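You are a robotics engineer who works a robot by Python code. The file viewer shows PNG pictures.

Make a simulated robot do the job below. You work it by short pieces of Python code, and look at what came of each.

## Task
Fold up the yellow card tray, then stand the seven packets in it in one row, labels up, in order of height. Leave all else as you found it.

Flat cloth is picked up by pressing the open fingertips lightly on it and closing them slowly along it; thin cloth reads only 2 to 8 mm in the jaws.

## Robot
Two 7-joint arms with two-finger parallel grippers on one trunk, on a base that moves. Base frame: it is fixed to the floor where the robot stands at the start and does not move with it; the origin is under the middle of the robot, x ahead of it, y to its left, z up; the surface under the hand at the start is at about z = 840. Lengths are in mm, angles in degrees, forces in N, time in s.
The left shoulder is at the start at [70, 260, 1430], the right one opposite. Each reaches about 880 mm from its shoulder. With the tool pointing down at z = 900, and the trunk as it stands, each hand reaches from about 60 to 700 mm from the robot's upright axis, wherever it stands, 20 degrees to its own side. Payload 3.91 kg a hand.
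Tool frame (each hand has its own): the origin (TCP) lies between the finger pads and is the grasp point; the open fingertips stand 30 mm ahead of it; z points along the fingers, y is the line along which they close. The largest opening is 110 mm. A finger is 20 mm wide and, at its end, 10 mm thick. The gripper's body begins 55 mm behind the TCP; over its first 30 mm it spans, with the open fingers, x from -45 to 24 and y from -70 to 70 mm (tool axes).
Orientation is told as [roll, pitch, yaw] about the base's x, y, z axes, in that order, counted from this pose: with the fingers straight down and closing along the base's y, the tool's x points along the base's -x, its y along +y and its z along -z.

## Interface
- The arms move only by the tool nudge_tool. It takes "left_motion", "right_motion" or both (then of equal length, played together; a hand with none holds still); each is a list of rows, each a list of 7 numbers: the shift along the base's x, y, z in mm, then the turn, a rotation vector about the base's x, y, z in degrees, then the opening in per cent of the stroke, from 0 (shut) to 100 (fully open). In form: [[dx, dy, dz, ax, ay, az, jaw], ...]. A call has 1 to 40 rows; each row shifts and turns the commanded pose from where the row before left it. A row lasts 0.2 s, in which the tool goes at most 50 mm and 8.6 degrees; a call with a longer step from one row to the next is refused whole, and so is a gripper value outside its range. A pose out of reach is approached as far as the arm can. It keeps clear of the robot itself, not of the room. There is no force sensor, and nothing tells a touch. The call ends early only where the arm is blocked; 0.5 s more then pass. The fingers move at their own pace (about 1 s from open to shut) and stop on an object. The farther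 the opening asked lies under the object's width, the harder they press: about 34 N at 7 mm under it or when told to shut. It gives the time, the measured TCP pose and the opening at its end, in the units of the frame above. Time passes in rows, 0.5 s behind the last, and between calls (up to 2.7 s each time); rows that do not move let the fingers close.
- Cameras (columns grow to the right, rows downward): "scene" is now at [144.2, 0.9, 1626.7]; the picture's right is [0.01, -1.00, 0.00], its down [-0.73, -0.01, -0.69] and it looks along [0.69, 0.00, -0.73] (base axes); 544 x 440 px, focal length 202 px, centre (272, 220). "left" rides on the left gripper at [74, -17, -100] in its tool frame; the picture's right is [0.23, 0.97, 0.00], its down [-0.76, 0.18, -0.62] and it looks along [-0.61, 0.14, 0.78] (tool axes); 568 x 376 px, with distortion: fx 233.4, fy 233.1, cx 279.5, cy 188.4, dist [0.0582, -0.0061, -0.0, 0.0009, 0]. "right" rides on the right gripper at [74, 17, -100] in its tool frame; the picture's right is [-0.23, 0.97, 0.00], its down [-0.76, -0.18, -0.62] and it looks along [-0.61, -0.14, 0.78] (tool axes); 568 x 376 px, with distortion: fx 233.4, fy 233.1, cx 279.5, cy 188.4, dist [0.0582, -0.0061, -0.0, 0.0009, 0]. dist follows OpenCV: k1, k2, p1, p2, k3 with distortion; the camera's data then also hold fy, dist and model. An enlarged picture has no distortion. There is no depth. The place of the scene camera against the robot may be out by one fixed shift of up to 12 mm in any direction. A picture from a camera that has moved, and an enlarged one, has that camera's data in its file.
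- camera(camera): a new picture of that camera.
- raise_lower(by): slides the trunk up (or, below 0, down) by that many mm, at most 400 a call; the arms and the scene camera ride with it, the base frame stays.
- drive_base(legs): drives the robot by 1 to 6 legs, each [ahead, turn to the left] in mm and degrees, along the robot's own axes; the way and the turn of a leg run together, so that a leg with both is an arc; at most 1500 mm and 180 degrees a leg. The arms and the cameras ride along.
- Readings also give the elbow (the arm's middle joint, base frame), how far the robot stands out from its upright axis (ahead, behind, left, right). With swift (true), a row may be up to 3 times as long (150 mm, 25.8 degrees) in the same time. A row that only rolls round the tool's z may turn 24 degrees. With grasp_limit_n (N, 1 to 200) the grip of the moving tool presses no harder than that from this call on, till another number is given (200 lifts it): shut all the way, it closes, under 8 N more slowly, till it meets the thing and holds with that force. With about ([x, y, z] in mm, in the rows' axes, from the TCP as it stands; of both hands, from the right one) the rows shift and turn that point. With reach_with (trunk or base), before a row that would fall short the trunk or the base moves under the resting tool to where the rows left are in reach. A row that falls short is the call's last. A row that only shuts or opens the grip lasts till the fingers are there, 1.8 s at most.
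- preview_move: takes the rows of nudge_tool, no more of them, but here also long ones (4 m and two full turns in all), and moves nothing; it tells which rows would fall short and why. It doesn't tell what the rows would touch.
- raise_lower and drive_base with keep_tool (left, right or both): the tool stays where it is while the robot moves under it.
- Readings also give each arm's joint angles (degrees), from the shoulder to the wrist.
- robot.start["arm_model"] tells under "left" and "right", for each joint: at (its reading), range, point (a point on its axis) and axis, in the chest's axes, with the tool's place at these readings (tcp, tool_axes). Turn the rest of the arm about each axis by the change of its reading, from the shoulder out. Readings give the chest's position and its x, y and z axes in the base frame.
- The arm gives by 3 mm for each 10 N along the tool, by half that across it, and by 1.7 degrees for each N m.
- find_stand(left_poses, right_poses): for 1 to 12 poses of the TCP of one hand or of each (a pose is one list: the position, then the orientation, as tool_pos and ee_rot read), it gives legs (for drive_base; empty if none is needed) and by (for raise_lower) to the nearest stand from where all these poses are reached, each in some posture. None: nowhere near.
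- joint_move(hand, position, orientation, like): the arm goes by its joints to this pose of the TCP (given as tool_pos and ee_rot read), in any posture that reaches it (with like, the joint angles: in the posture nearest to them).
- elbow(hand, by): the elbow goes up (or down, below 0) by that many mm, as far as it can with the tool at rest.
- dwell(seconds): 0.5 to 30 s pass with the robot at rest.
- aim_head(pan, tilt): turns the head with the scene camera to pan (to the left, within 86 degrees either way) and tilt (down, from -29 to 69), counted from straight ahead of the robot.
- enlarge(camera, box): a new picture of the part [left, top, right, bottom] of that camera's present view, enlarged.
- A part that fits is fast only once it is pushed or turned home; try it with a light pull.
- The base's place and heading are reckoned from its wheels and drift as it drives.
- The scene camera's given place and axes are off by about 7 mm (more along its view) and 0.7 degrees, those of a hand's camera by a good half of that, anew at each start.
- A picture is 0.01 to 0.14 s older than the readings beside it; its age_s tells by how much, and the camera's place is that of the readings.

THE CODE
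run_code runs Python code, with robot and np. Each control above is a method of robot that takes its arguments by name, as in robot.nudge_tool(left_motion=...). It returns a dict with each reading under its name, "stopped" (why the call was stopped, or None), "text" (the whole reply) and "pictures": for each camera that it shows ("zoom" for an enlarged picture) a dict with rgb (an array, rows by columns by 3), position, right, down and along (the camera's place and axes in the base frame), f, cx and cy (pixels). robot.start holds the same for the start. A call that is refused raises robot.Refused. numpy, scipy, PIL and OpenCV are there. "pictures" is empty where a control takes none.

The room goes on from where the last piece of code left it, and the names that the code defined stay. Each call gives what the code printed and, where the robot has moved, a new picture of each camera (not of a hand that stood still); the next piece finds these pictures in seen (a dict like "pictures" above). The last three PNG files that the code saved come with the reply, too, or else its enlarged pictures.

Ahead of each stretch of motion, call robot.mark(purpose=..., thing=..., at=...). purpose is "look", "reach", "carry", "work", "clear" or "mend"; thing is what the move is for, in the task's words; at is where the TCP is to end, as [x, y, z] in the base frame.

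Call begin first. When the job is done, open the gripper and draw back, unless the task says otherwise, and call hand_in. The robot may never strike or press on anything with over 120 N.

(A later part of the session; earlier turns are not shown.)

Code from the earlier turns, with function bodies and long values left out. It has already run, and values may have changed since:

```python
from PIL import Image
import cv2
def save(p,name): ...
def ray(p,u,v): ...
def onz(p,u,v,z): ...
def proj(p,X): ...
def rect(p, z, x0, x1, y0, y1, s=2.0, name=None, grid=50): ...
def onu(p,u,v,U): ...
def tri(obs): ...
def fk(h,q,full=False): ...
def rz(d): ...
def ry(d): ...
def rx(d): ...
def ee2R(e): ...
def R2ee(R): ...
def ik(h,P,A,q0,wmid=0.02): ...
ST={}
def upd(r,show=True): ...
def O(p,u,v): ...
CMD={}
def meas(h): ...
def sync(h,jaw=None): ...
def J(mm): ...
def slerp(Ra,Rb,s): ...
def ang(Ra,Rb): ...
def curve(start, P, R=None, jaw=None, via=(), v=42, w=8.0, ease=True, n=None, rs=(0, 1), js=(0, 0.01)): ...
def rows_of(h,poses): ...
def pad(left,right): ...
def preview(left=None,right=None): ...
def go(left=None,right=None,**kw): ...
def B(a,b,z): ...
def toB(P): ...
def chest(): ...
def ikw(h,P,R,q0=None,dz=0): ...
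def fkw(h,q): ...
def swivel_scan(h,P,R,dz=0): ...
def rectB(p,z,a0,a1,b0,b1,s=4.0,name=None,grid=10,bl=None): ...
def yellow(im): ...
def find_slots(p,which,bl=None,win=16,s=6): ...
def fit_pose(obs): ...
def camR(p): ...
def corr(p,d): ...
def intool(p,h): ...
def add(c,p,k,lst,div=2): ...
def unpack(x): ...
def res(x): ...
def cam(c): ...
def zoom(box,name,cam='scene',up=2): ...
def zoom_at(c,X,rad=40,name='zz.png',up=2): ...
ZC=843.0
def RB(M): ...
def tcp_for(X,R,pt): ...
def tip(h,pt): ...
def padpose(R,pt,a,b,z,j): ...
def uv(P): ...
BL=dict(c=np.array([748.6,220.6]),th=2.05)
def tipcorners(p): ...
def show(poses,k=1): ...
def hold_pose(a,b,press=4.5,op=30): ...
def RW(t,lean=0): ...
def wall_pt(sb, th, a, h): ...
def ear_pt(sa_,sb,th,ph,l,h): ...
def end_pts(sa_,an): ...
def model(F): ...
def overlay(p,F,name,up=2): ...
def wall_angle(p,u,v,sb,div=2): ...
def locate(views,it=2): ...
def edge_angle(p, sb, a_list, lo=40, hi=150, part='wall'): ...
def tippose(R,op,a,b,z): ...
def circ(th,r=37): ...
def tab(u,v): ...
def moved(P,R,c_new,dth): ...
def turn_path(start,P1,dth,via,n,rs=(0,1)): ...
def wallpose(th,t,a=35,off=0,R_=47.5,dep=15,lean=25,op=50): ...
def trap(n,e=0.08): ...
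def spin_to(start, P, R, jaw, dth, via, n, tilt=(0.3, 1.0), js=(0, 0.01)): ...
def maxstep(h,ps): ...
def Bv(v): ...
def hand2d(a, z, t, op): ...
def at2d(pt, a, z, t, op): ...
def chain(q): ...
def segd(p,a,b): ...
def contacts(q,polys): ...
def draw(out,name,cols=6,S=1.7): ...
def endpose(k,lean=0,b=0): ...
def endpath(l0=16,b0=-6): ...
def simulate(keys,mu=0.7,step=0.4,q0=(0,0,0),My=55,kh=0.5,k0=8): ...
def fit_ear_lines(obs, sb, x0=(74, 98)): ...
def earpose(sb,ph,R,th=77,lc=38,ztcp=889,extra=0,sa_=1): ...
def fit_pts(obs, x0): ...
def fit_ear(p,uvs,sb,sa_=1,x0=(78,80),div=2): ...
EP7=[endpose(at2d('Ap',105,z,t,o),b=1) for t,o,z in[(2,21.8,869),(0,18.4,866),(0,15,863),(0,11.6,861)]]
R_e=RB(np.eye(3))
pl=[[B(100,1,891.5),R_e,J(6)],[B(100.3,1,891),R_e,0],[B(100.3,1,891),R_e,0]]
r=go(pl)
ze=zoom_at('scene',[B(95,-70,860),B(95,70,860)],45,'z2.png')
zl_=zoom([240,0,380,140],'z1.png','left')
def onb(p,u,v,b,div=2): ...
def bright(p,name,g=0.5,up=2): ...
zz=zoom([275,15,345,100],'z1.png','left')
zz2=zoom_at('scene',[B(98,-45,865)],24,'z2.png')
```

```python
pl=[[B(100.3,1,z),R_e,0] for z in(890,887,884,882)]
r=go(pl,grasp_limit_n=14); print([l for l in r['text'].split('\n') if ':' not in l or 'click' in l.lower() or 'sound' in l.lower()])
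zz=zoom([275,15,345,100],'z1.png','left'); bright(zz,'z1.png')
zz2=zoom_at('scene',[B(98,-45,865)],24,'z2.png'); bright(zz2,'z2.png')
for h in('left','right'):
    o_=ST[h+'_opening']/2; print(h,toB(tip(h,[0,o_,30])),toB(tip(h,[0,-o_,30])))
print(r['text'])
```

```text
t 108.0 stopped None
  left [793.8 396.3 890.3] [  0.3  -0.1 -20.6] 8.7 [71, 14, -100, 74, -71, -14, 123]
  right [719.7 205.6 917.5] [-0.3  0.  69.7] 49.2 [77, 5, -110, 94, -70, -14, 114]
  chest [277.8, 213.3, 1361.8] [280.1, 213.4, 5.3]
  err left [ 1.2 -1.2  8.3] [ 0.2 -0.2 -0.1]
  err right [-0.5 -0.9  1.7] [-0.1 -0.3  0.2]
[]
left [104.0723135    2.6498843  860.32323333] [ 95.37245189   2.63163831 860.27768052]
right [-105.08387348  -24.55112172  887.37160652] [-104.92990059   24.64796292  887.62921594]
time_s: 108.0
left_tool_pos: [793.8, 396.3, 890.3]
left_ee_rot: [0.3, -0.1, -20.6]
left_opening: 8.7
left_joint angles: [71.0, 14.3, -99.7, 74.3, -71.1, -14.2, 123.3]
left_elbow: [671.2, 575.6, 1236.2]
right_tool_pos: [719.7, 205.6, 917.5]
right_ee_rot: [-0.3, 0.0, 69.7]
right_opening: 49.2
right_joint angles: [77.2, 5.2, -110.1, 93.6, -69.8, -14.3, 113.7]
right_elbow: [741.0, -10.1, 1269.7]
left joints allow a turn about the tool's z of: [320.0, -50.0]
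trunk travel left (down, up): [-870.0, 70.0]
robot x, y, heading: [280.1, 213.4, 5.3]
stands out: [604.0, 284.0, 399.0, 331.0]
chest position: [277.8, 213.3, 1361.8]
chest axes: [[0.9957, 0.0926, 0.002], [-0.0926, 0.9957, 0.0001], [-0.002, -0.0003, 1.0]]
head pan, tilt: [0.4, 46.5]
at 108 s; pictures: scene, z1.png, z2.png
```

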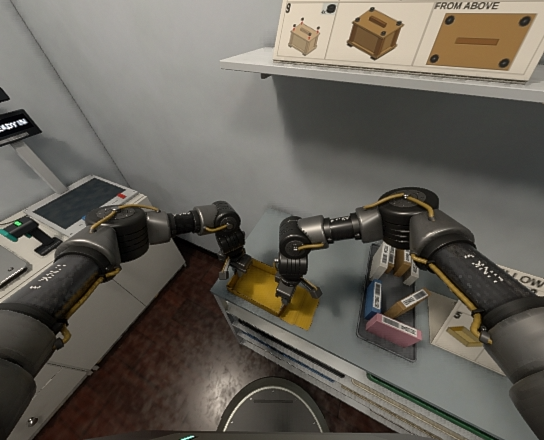

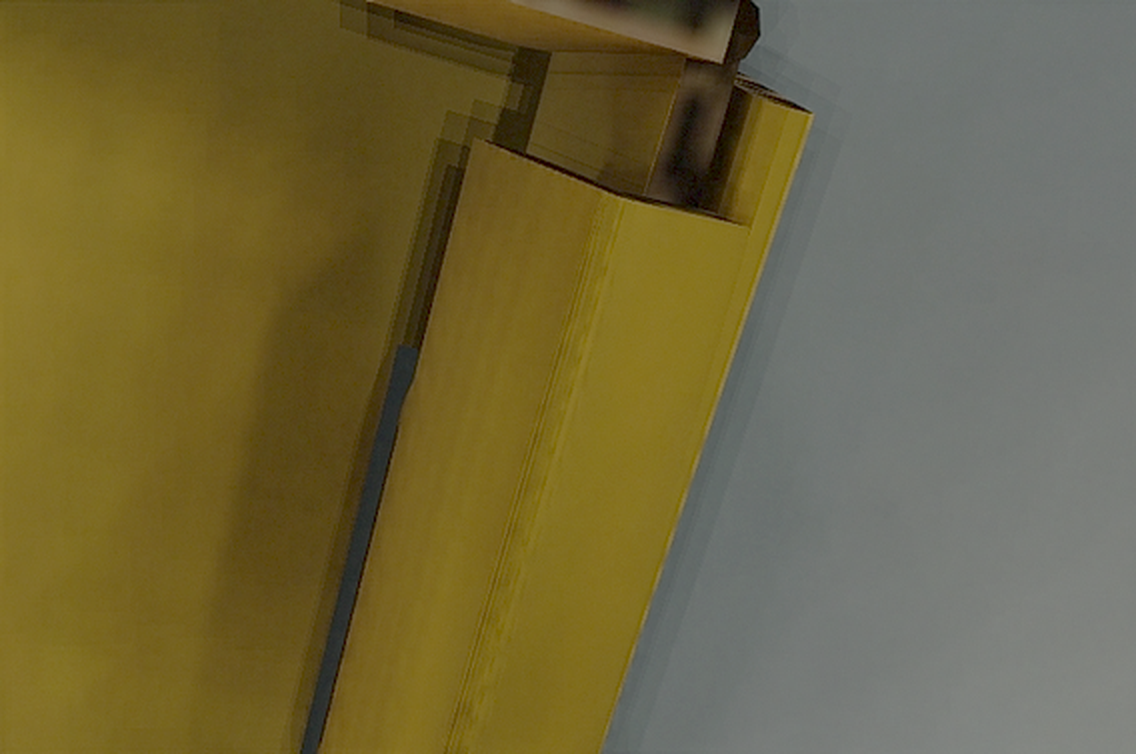

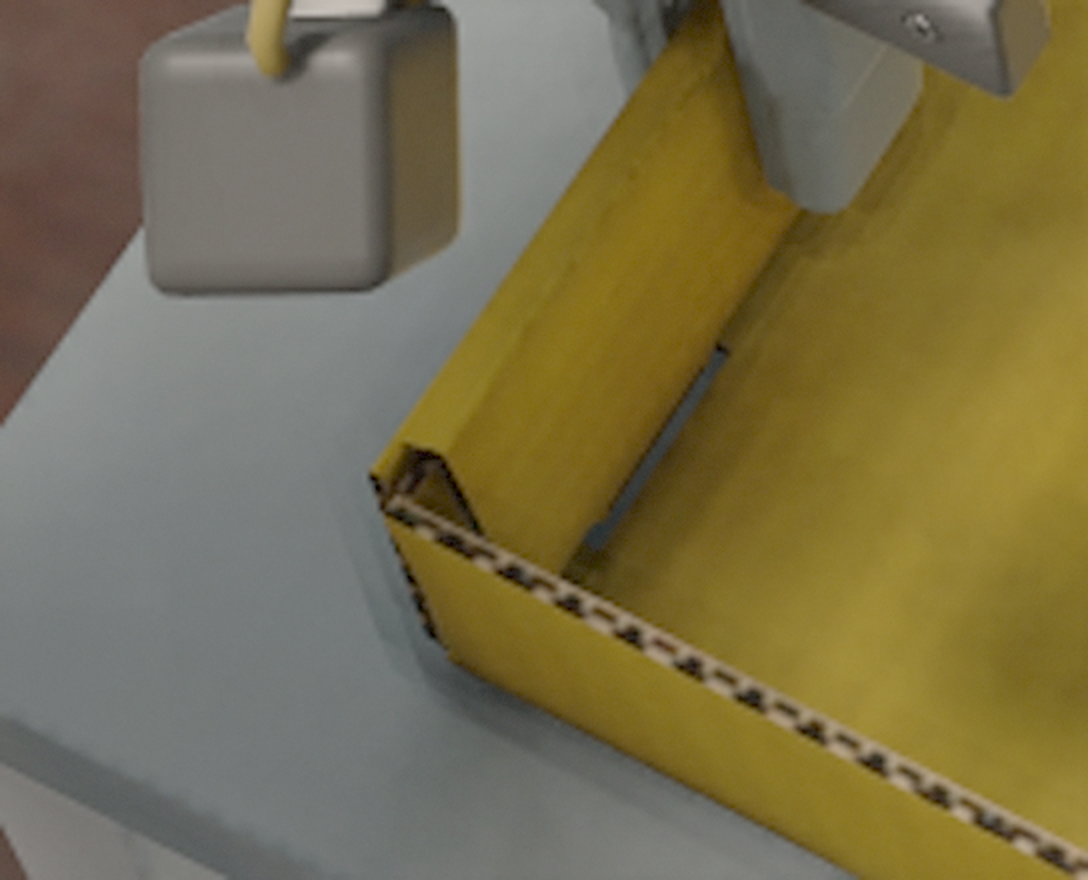

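```python
print('H1',onb(zz2,407,447,-62.7),'H2',onb(zz2,440,453,-62.7),'inner edge',onb(zz2,483,533,-61.3))
for m in[(94,-21,ZC),(94,-48.7,ZC),(98.6,-21,ZC),(95.2,-22,ZC),(95.2,-22,ZC+3),(95.2,-55,ZC+0.5),(95.2,-55,ZC+3.5),(95.2,-10,ZC+0.5),(95.2,-10,ZC+3.5)]:
    print(m,(proj(zz2,B(*m))*2).round(),(proj(zz,B(*m))*2).round())
z5=zoom([283,35,318,105],'z1.png','left'); bright(z5,'z1.png')
z6=zoom_at('scene',[B(96,-35,845)],12,'z2.png'); bright(z6,'z2.png')
```

```text
H1 [ 98.1 -62.7 896.6] H2 [ 93.2 -62.7 899.7] inner edge [ 92.6 -61.3 877.9]
(94, -21, 843.0) [714. 366.] [298. 759.]
(94, -48.7, 843.0) [582. 568.] [402. 310.]
(98.6, -21, 843.0) [681. 350.] [363. 774.]
(95.2, -22, 843.0) [701. 369.] [319. 749.]
(95.2, -22, 846.0) [697. 357.] [320. 764.]
(95.2, -55, 843.5) [542. 608.] [450. 198.]
(95.2, -55, 846.5) [538. 597.] [453. 205.]
(95.2, -10, 843.5) [756. 282.] [280. 917.]
(95.2, -10, 846.5) [752. 270.] [280. 933.]
at 108 s; pictures: z1.png, z2.png
```

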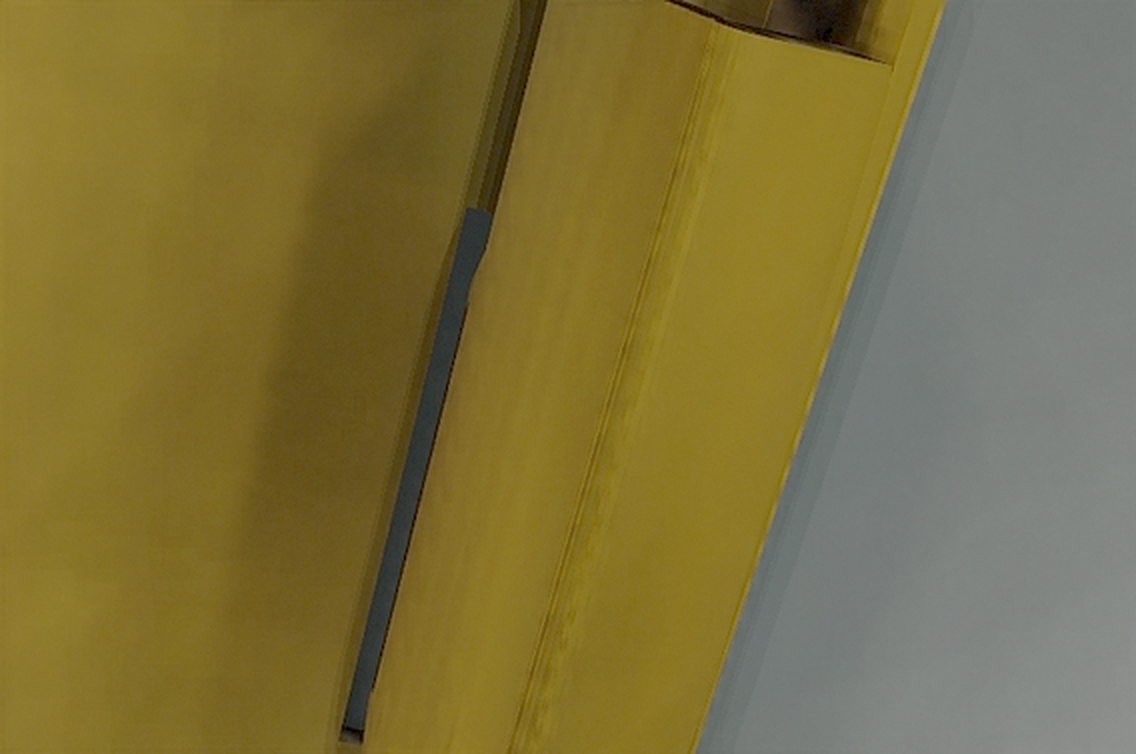

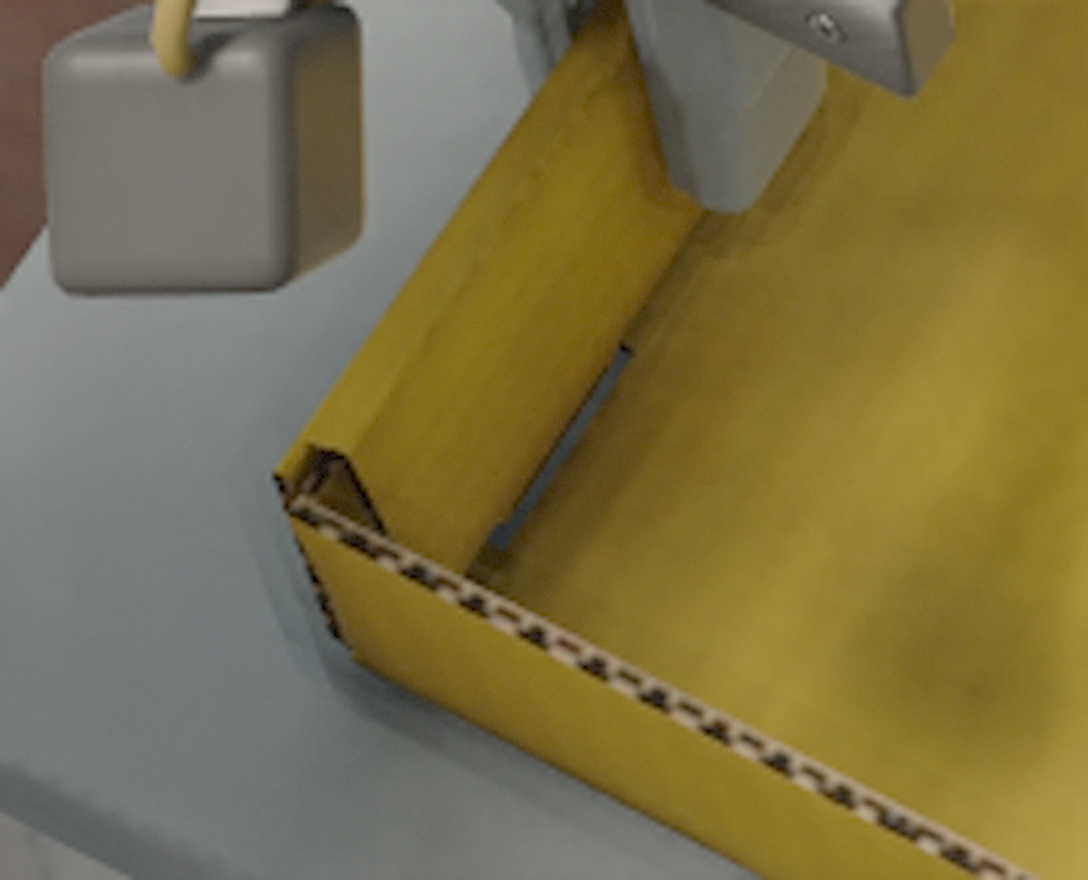

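```python
import inspect
from PIL import Image
ps=zoom_at('scene',B(100,0,870),90,'a1.png')
pr=zoom_at('right',B(100,0,865),75,'a2.png')
pl=cam('left'); Image.fromarray(pl['rgb']).resize((1136,752),Image.LANCZOS).save('a3.png')
print(toB(meas('left')[0]), toB(meas('right')[0]))
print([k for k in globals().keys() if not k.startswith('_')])
```

```text
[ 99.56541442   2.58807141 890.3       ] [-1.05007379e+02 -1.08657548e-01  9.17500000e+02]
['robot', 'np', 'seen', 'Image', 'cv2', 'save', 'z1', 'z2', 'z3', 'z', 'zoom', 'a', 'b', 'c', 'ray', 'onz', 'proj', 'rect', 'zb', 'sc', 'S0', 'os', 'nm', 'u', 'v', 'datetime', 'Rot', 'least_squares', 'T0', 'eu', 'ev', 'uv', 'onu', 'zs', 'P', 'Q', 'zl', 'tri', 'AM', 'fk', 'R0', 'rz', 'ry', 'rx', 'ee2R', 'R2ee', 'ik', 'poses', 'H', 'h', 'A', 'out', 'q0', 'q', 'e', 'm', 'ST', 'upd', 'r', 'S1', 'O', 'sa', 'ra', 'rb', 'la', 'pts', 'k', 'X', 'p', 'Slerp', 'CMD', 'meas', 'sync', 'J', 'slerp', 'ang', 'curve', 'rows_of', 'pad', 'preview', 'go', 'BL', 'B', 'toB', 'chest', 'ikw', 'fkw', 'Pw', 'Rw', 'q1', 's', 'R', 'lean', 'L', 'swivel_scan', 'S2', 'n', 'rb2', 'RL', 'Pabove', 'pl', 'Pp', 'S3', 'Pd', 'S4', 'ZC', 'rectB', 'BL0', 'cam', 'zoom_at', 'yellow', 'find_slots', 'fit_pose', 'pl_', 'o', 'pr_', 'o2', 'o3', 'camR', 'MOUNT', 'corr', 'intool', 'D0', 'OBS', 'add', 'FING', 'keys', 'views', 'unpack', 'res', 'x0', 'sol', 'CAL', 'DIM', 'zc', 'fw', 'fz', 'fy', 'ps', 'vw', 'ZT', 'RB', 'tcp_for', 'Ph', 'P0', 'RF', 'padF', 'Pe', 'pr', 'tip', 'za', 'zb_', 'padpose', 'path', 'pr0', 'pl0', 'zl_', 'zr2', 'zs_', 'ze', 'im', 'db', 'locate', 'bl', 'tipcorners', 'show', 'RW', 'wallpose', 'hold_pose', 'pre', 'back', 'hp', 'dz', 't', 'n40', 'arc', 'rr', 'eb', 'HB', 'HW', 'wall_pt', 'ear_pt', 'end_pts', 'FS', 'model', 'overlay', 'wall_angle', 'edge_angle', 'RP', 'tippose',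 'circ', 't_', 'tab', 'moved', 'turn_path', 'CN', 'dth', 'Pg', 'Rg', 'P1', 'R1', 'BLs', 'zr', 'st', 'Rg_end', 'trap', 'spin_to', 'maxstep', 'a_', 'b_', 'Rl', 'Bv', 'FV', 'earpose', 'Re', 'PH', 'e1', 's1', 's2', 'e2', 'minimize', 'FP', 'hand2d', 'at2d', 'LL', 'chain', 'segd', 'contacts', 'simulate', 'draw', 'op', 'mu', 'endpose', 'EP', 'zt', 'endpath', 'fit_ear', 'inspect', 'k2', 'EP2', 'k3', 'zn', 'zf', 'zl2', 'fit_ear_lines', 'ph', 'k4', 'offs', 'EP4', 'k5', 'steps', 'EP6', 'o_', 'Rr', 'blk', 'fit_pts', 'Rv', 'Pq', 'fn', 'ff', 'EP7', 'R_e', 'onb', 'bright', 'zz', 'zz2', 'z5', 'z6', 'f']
at 108 s; pictures: a1.png, a2.png, a3.png
```

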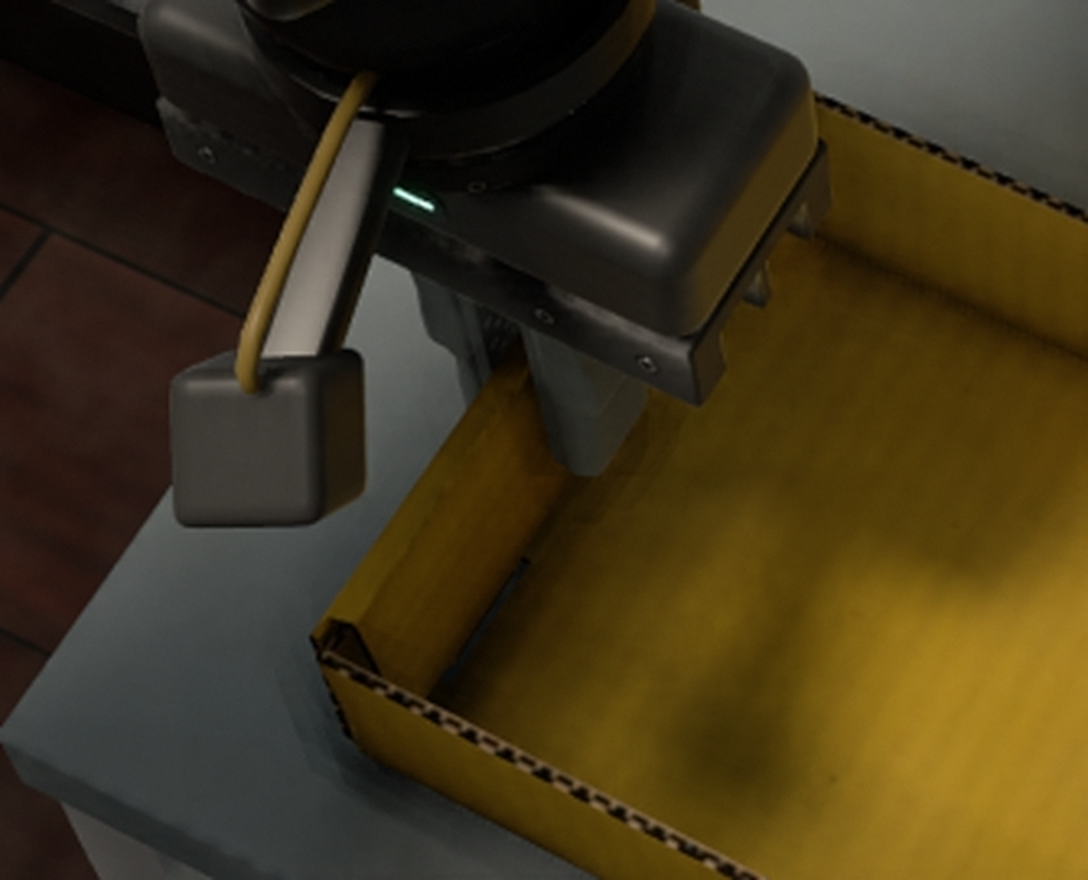

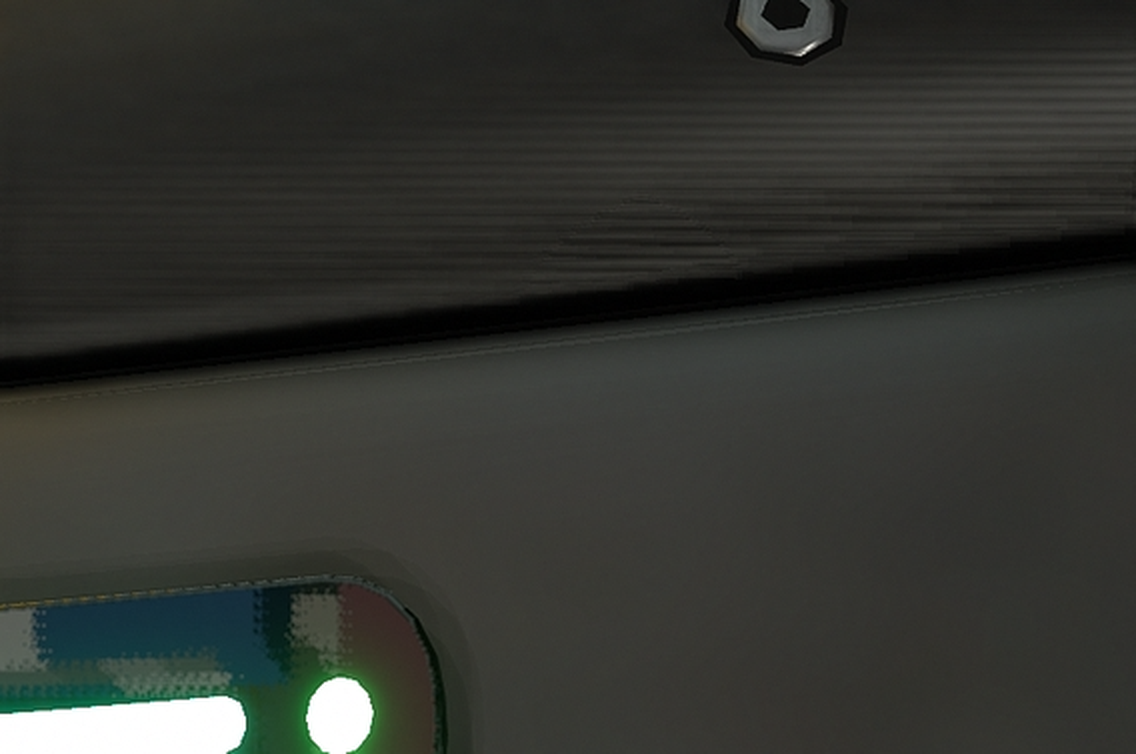

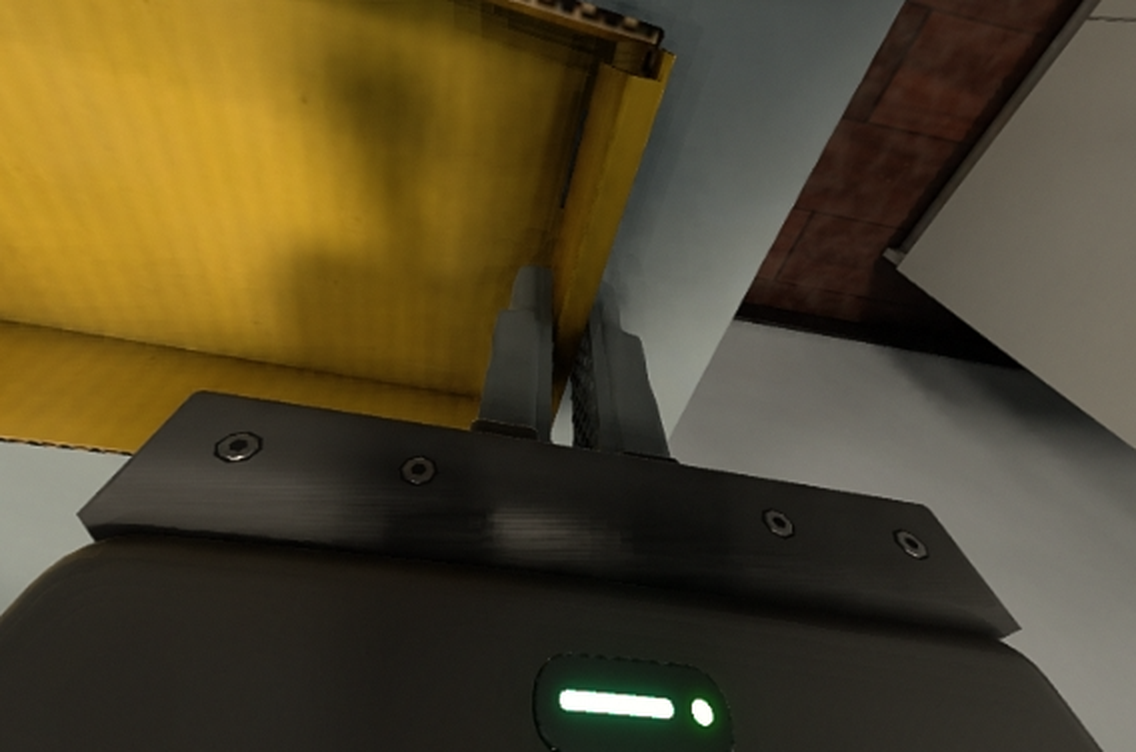

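```python
z5=zoom([255,0,355,100],'a1.png','left',2); 
z6=zoom_at('scene',B(98,-45,865),35,'a2.png')
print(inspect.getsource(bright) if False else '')
def bri(p,name,g=0.6,up=2):
    im=(255*(p['rgb']/255.)**g).astype(np.uint8); I=Image.fromarray(im); I.resize((I.width*up,I.height*up),Image.LANCZOS).save(name)
bri(z5,'a1.png'); bri(z6,'a2.png')
ps=cam('scene'); bri(ps,'a3.png',0.8)
```

```text
at 108 s; pictures: a1.png, a2.png, a3.png
```

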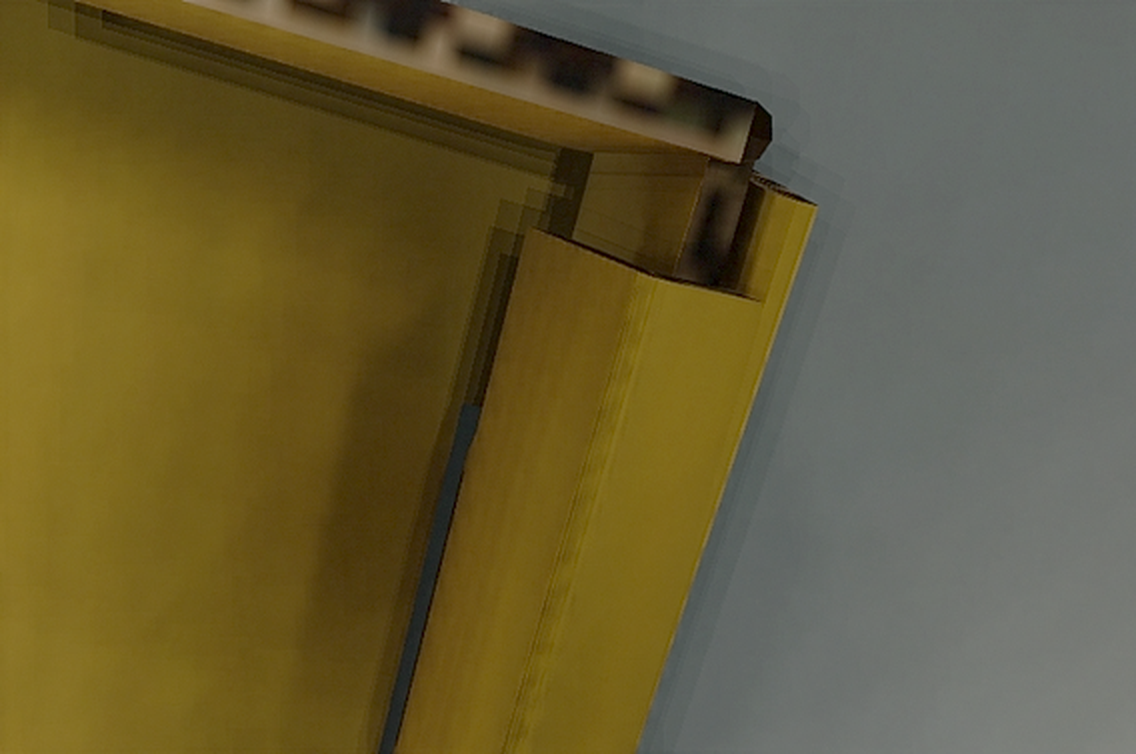

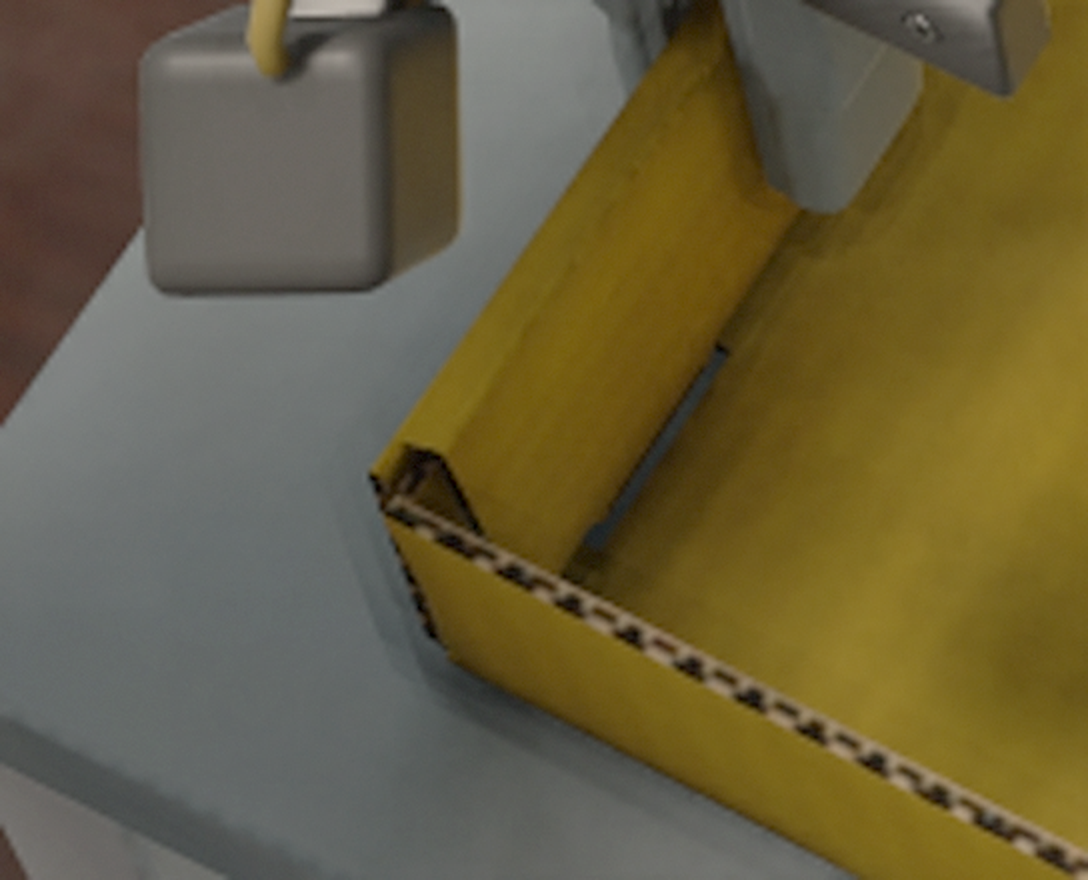

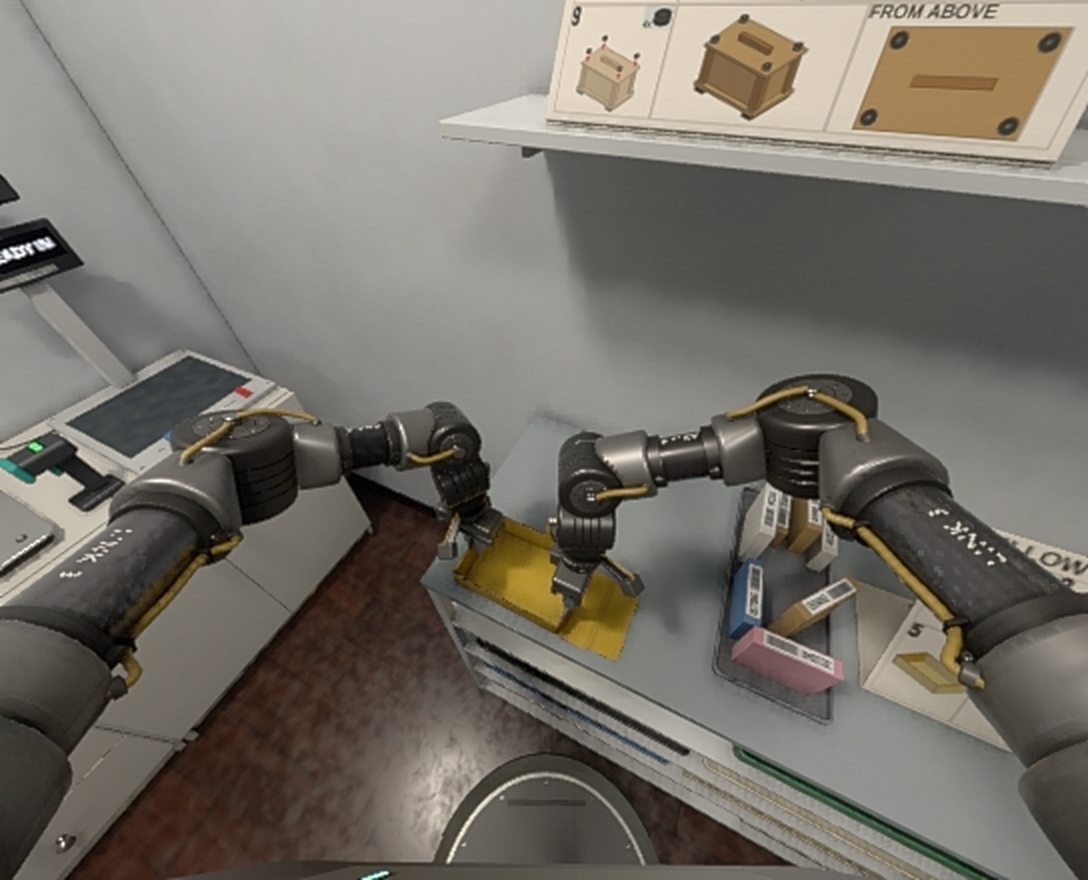

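```python
P,R,j=CMD['left']
robot.mark(purpose='work',thing='card tray: left end wall, tabs into the slots',at=[float(P[0]),float(P[1]),877.])
r=go(left=[[np.r_[P[:2],z],R,0] for z in (880.5,879,877.5,877)])
print(r['text'][:600])
z5=zoom([255,0,355,100],'a1.png','left',2); z6=zoom_at('scene',B(98,-45,865),35,'a2.png')
bri(z5,'a1.png'); bri(z6,'a2.png')
```

```text
t 109.1 stopped None
  left [794.  395.7 887.5] [  0.5  -0.4 -20.6] 8.9 [71, 14, -100, 74, -71, -14, 123]
  right [719.7 205.5 917.4] [-0.3  0.1 69.7] 49.2 [77, 5, -110, 94, -70, -14, 114]
  chest [277.9, 213.3, 1361.6] [280.1, 213.4, 5.3]
  err left [ 1.4 -1.8 10.5] [ 0.3 -0.5 -0.1]
  err right [-0.5 -1.   1.6] [-0.2 -0.2  0.2]
time_s: 109.1
left_tool_pos: [794.0, 395.7, 887.5]
left_ee_rot: [0.5, -0.4, -20.6]
left_opening: 8.9
left_joint angles: [70.6, 14.3, -99.8, 74.1, -70.6, -14.5, 122.9]
left_elbow: [667.6, 577.2, 1233.0]
right_tool_pos: [719.7, 205.5, 917.4]
right_ee_rot: [-0.3, 0.1, 69.7]
right_opening: 49.2
right_joint angles: [77.2, 5.2, -110.1, 93.6, -69.8, -14.3, 113.7]
right_elbow: [741.0, -10.1, 1269.7]
left joints allow a turn about the tool's z of: [320.0, -60.0]
trunk travel left (down, up): [-870.0, 70.0]
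robot x, y, heading: [280.1, 213.4, 5.3]
stands out: [603.0, 284.0, 399.0, 331.0]
chest position:
at 109 s; pictures: scene, left, a1.png, a2.png
```

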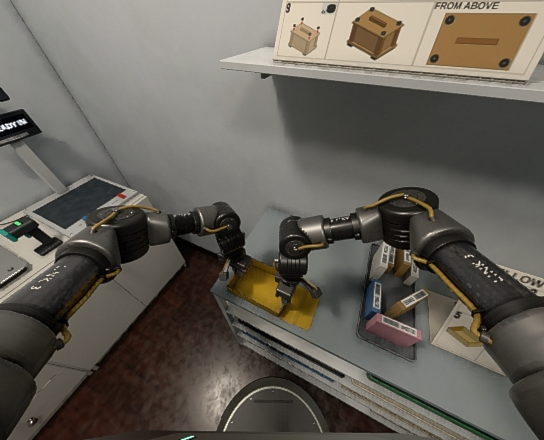

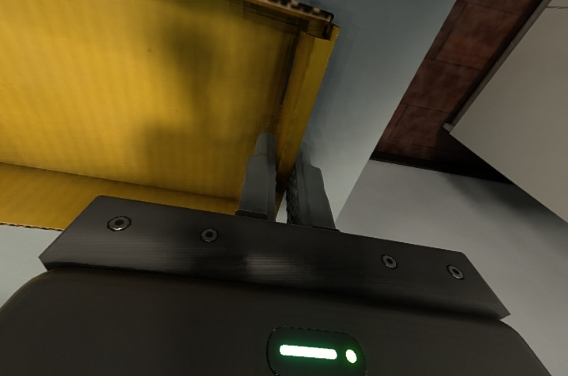

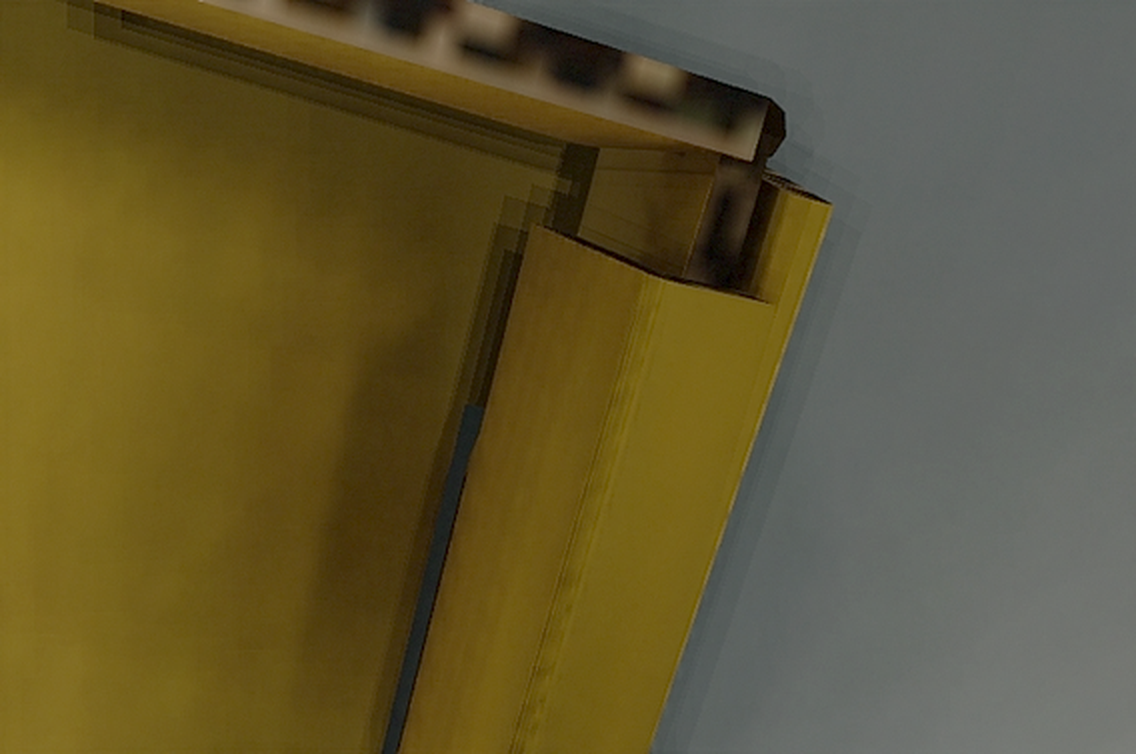

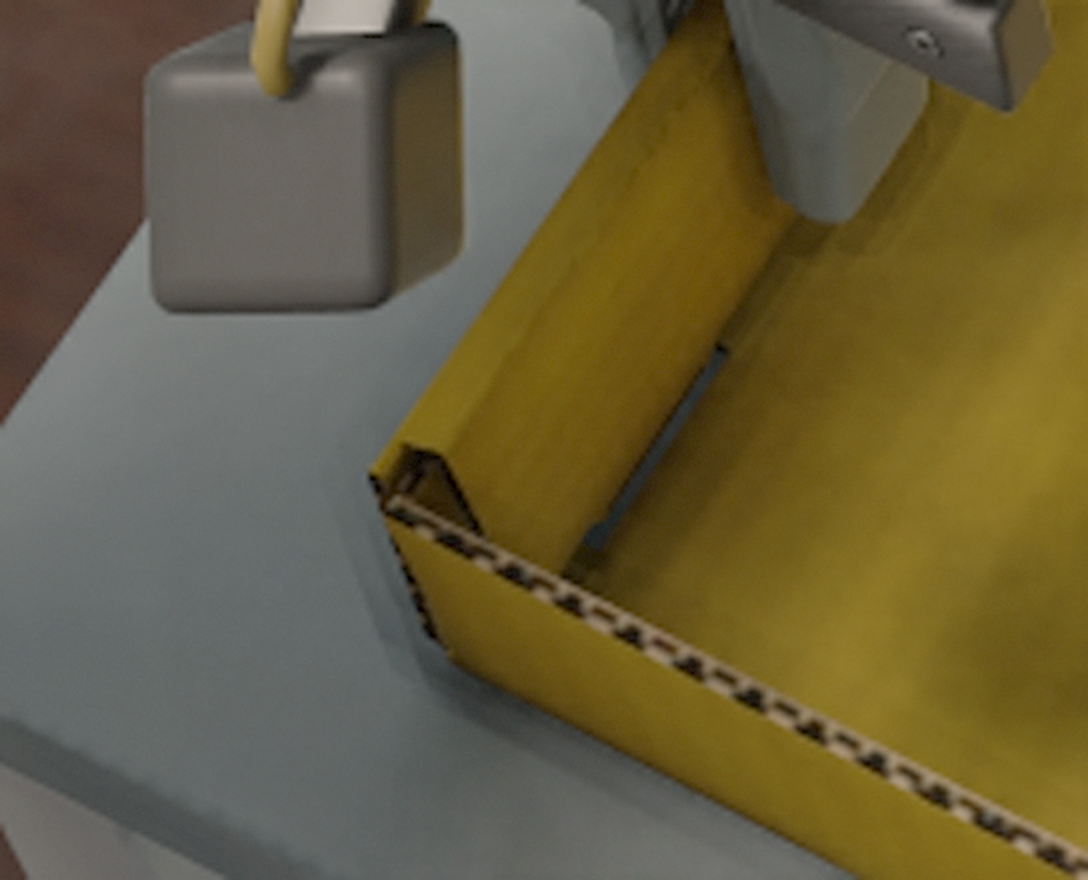

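```python
print('scene cam in B',toB(z6['position']),'left cam',toB(z5['position']))
for nm,(l,s) in dict(strip_in=((655,278),(437,453)),strip_out=((770,302),(408,447)),outer_top=((830,205),(372,474)),slot_near_in=((466,404),(600,549))).items():
    X=tri([O(z5,*l),O(z6,*s)])
    print(nm,X if not isinstance(X,tuple) else (toB(X[0]),X[1:]))
zA=zoom([285,42,311,68],'a1.png','left',2); bri(zA,'a1.png',0.5)
zB=zoom_at('scene',B(96,-40,845),14,'a2.png'); bri(zB,'a2.png',0.5)
zC=zoom_at('scene',B(100,-62,890),14,'a3.png'); bri(zC,'a3.png',0.5)
```

```text
scene cam in B [-182.36953796 -276.46349587 1561.04632656] left cam [ 82.71250983 -69.60062953 989.89985419]
strip_in (array([ 98.15179091, -60.39459107, 889.99686571]), ([0.9, 0.9],))
strip_out (array([104.14978693, -59.92890092, 884.98402011]), ([1.6, 1.6],))
outer_top (array([105.17073791, -64.5715596 , 886.62599115]), ([1.4, 1.4],))
slot_near_in (array([ 95.74711706, -45.22012364, 838.01574379]), ([1.0, 1.0],))
at 109 s; pictures: a1.png, a2.png, a3.png
```

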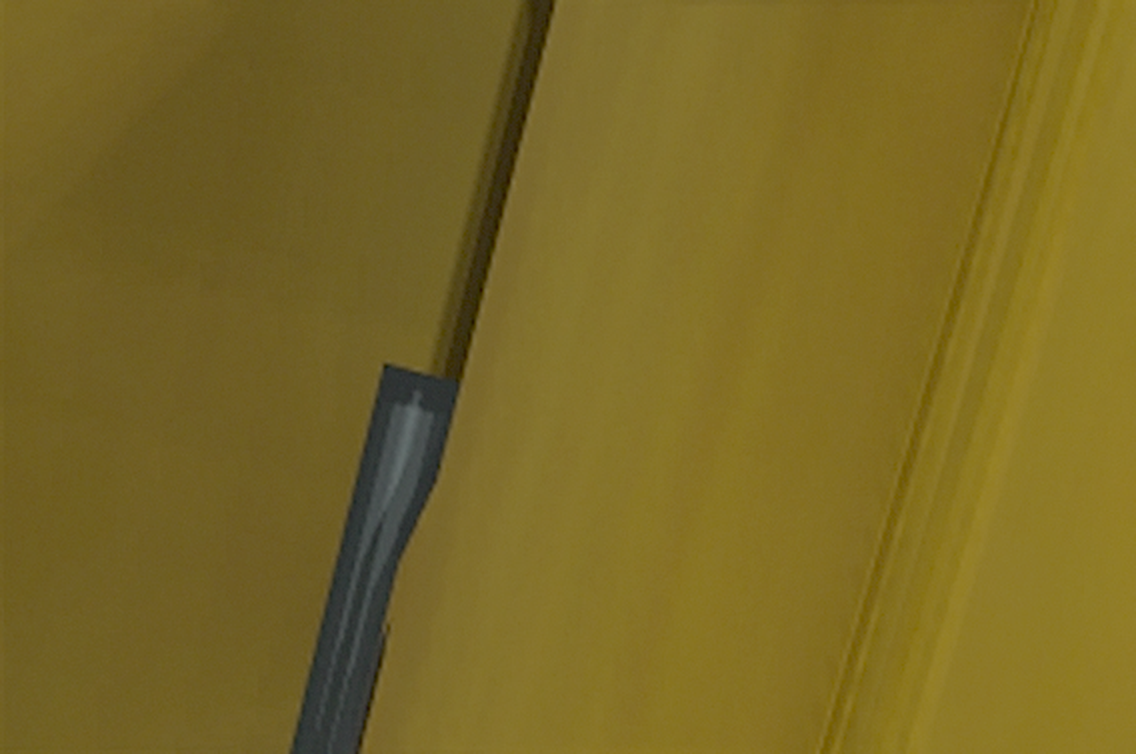

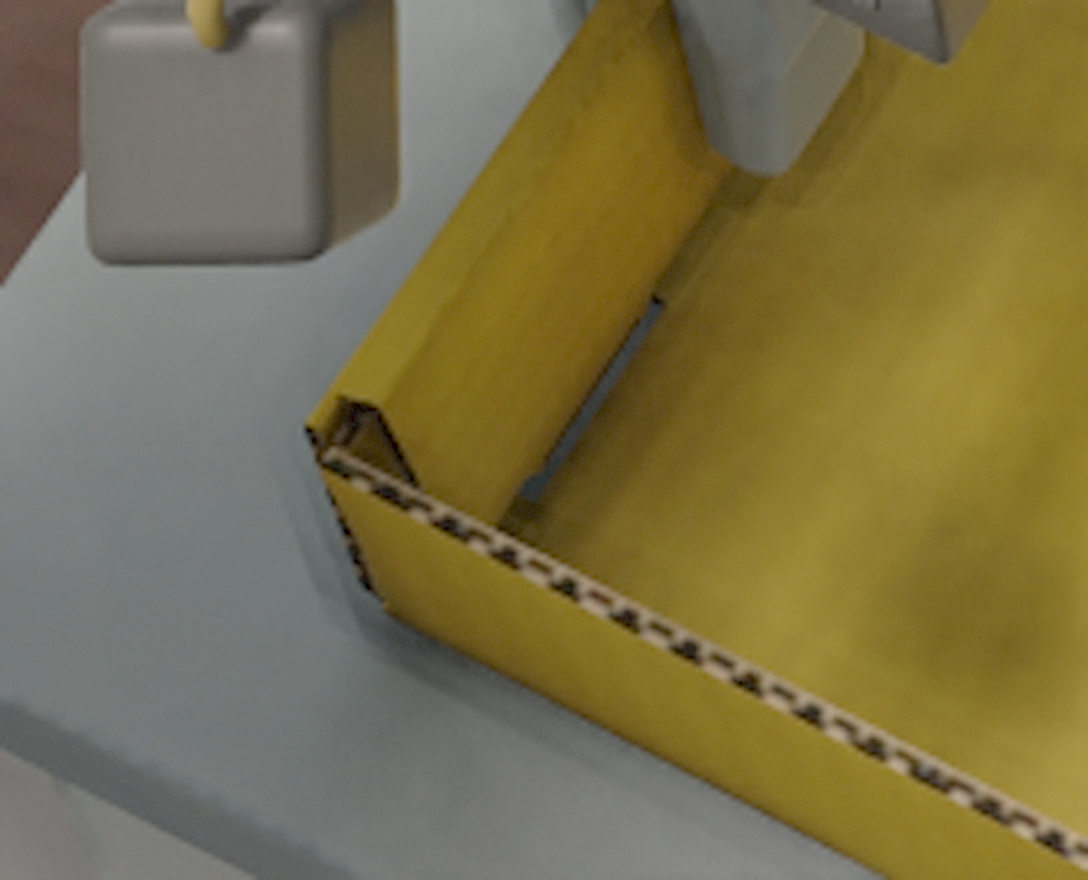

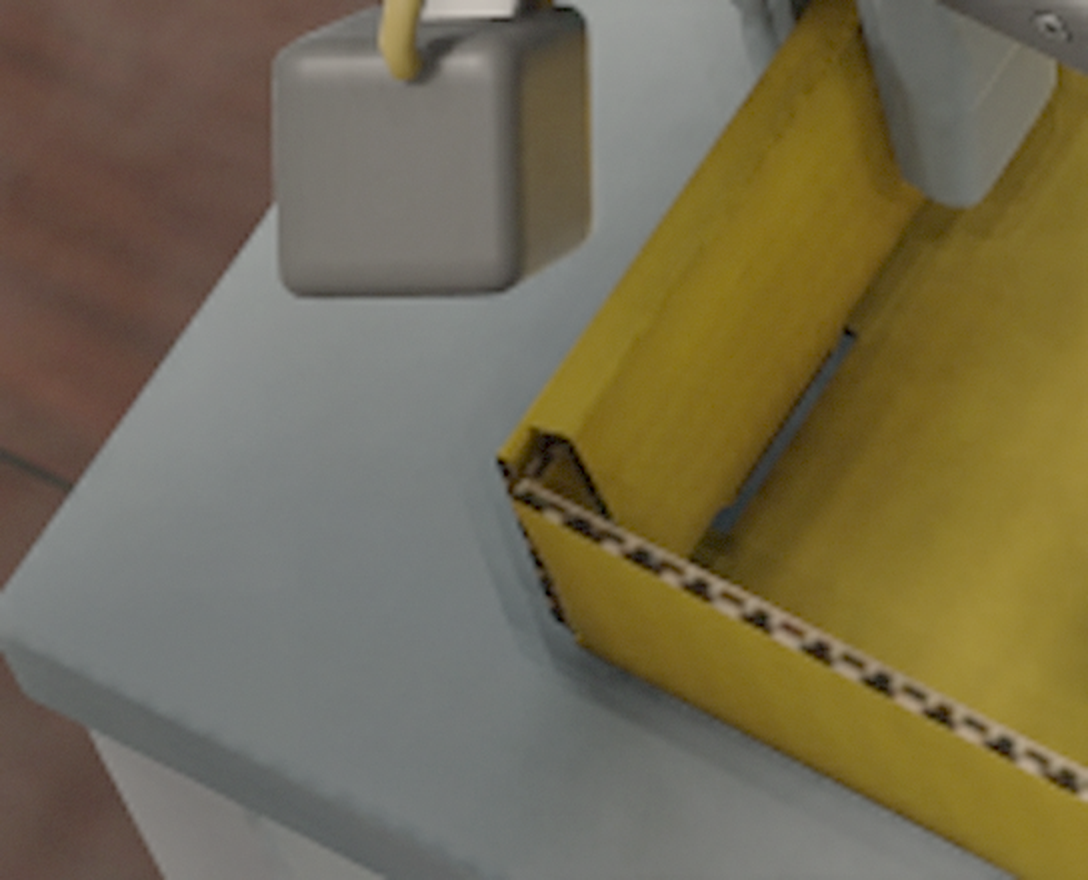

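```python
from scipy.ndimage import map_coordinates
def prof(p,bs,aa,z=843):
    out=[]
    for b_ in bs:
        X=np.array([B(a_,b_,z) for a_ in aa]); q=proj(p,X)
        out.append([map_coordinates(p['rgb'][...,c].astype(float),[q[:,1]-0.5,q[:,0]-0.5],order=1) for c in range(3)])
    return np.mean(out,0)
aa=np.arange(90,103,0.25)
zL=zoom([262,38,322,98],'a1.png','left',2)
for nm,p in(('left',zL),('scene',zB)):
    pr_=prof(p,np.arange(-41,-27,0.5),aa)
    ratio=pr_[2]/pr_[0]
    print(nm,toB(p['position']).round(1)); print(' '.join(f'{a_:.2f}:{r_:.2f}' for a_,r_ in zip(aa,ratio)))
bri(zL,'a1.png',0.5)
```

```text
left [ 82.7 -69.6 989.9]
90.00:0.08 90.25:0.08 90.50:0.07 90.75:0.08 91.00:0.08 91.25:0.08 91.50:0.08 91.75:0.08 92.00:0.08 92.25:0.08 92.50:0.08 92.75:0.09 93.00:0.08 93.25:0.09 93.50:0.09 93.75:0.09 94.00:0.09 94.25:0.09 94.50:0.09 94.75:0.09 95.00:0.10 95.25:0.08 95.50:0.19 95.75:0.77 96.00:1.10 96.25:1.10 96.50:1.06 96.75:0.62 97.00:0.21 97.25:0.10 97.50:0.10 97.75:0.09 98.00:0.09 98.25:0.09 98.50:0.09 98.75:0.09 99.00:0.08 99.25:0.08 99.50:0.08 99.75:0.09 100.00:0.08 100.25:0.08 100.50:0.08 100.75:0.08 101.00:0.08 101.25:0.08 101.50:0.07 101.75:0.07 102.00:0.08 102.25:0.07 102.50:0.07 102.75:0.07
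scene [-182.4 -276.5 1561. ]
90.00:0.08 90.25:0.07 90.50:0.06 90.75:0.08 91.00:0.08 91.25:0.08 91.50:0.08 91.75:0.08 92.00:0.07 92.25:0.08 92.50:0.08 92.75:0.12 93.00:0.27 93.25:0.51 93.50:0.79 93.75:1.01 94.00:1.09 94.25:0.99 94.50:0.80 94.75:0.51 95.00:0.20 95.25:0.07 95.50:0.08 95.75:0.09 96.00:0.08 96.25:0.06 96.50:0.05 96.75:0.05 97.00:0.05 97.25:0.05 97.50:0.05 97.75:0.05 98.00:0.05 98.25:0.05 98.50:0.05 98.75:0.06 99.00:0.05 99.25:0.05 99.50:0.05 99.75:0.04 100.00:0.05 100.25:0.05 100.50:0.05 100.75:0.05 101.00:0.05 101.25:0.05 101.50:0.05 101.75:0.05 102.00:0.05 102.25:0.05 102.50:0.05 102.75:0.05
at 109 s; pictures: a1.png
```

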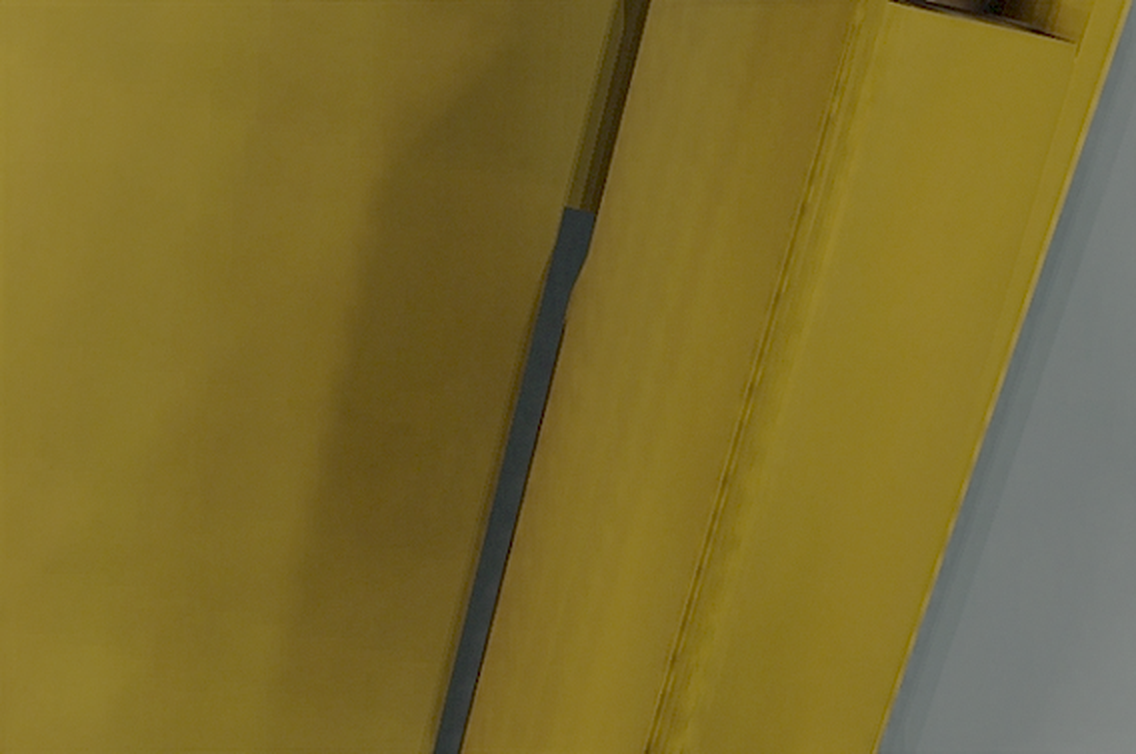

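```python
pl=cam('left'); bri(pl,'a1.png',0.6)
Pl,Rl=meas('left')
zS=zoom_at('scene',Pl+Rl@np.array([0,0,-50]),75,'a2.png'); bri(zS,'a2.png',0.55)
def dr(p,pts,name,g=0.55):
    im=(255*(p['rgb']/255.)**g).astype(np.uint8); im=np.array(Image.fromarray(im).resize((im.shape[1]*2,im.shape[0]*2),Image.LANCZOS))
    for q in proj(p,np.array(pts))*2: cv2.circle(im,(int(round(q[0])),int(round(q[1]))),4,(255,0,0),1)
    Image.fromarray(im).save(name)
box=[Pl+Rl@np.array([x,y,z]) for x in(24,-24,-45) for y in(-70,0,70) for z in(-55,)]
dr(zS,box,'a2.png'); dr(pl,box,'a1.png')
```

```text
at 109 s; pictures: a2.png, a1.png
```

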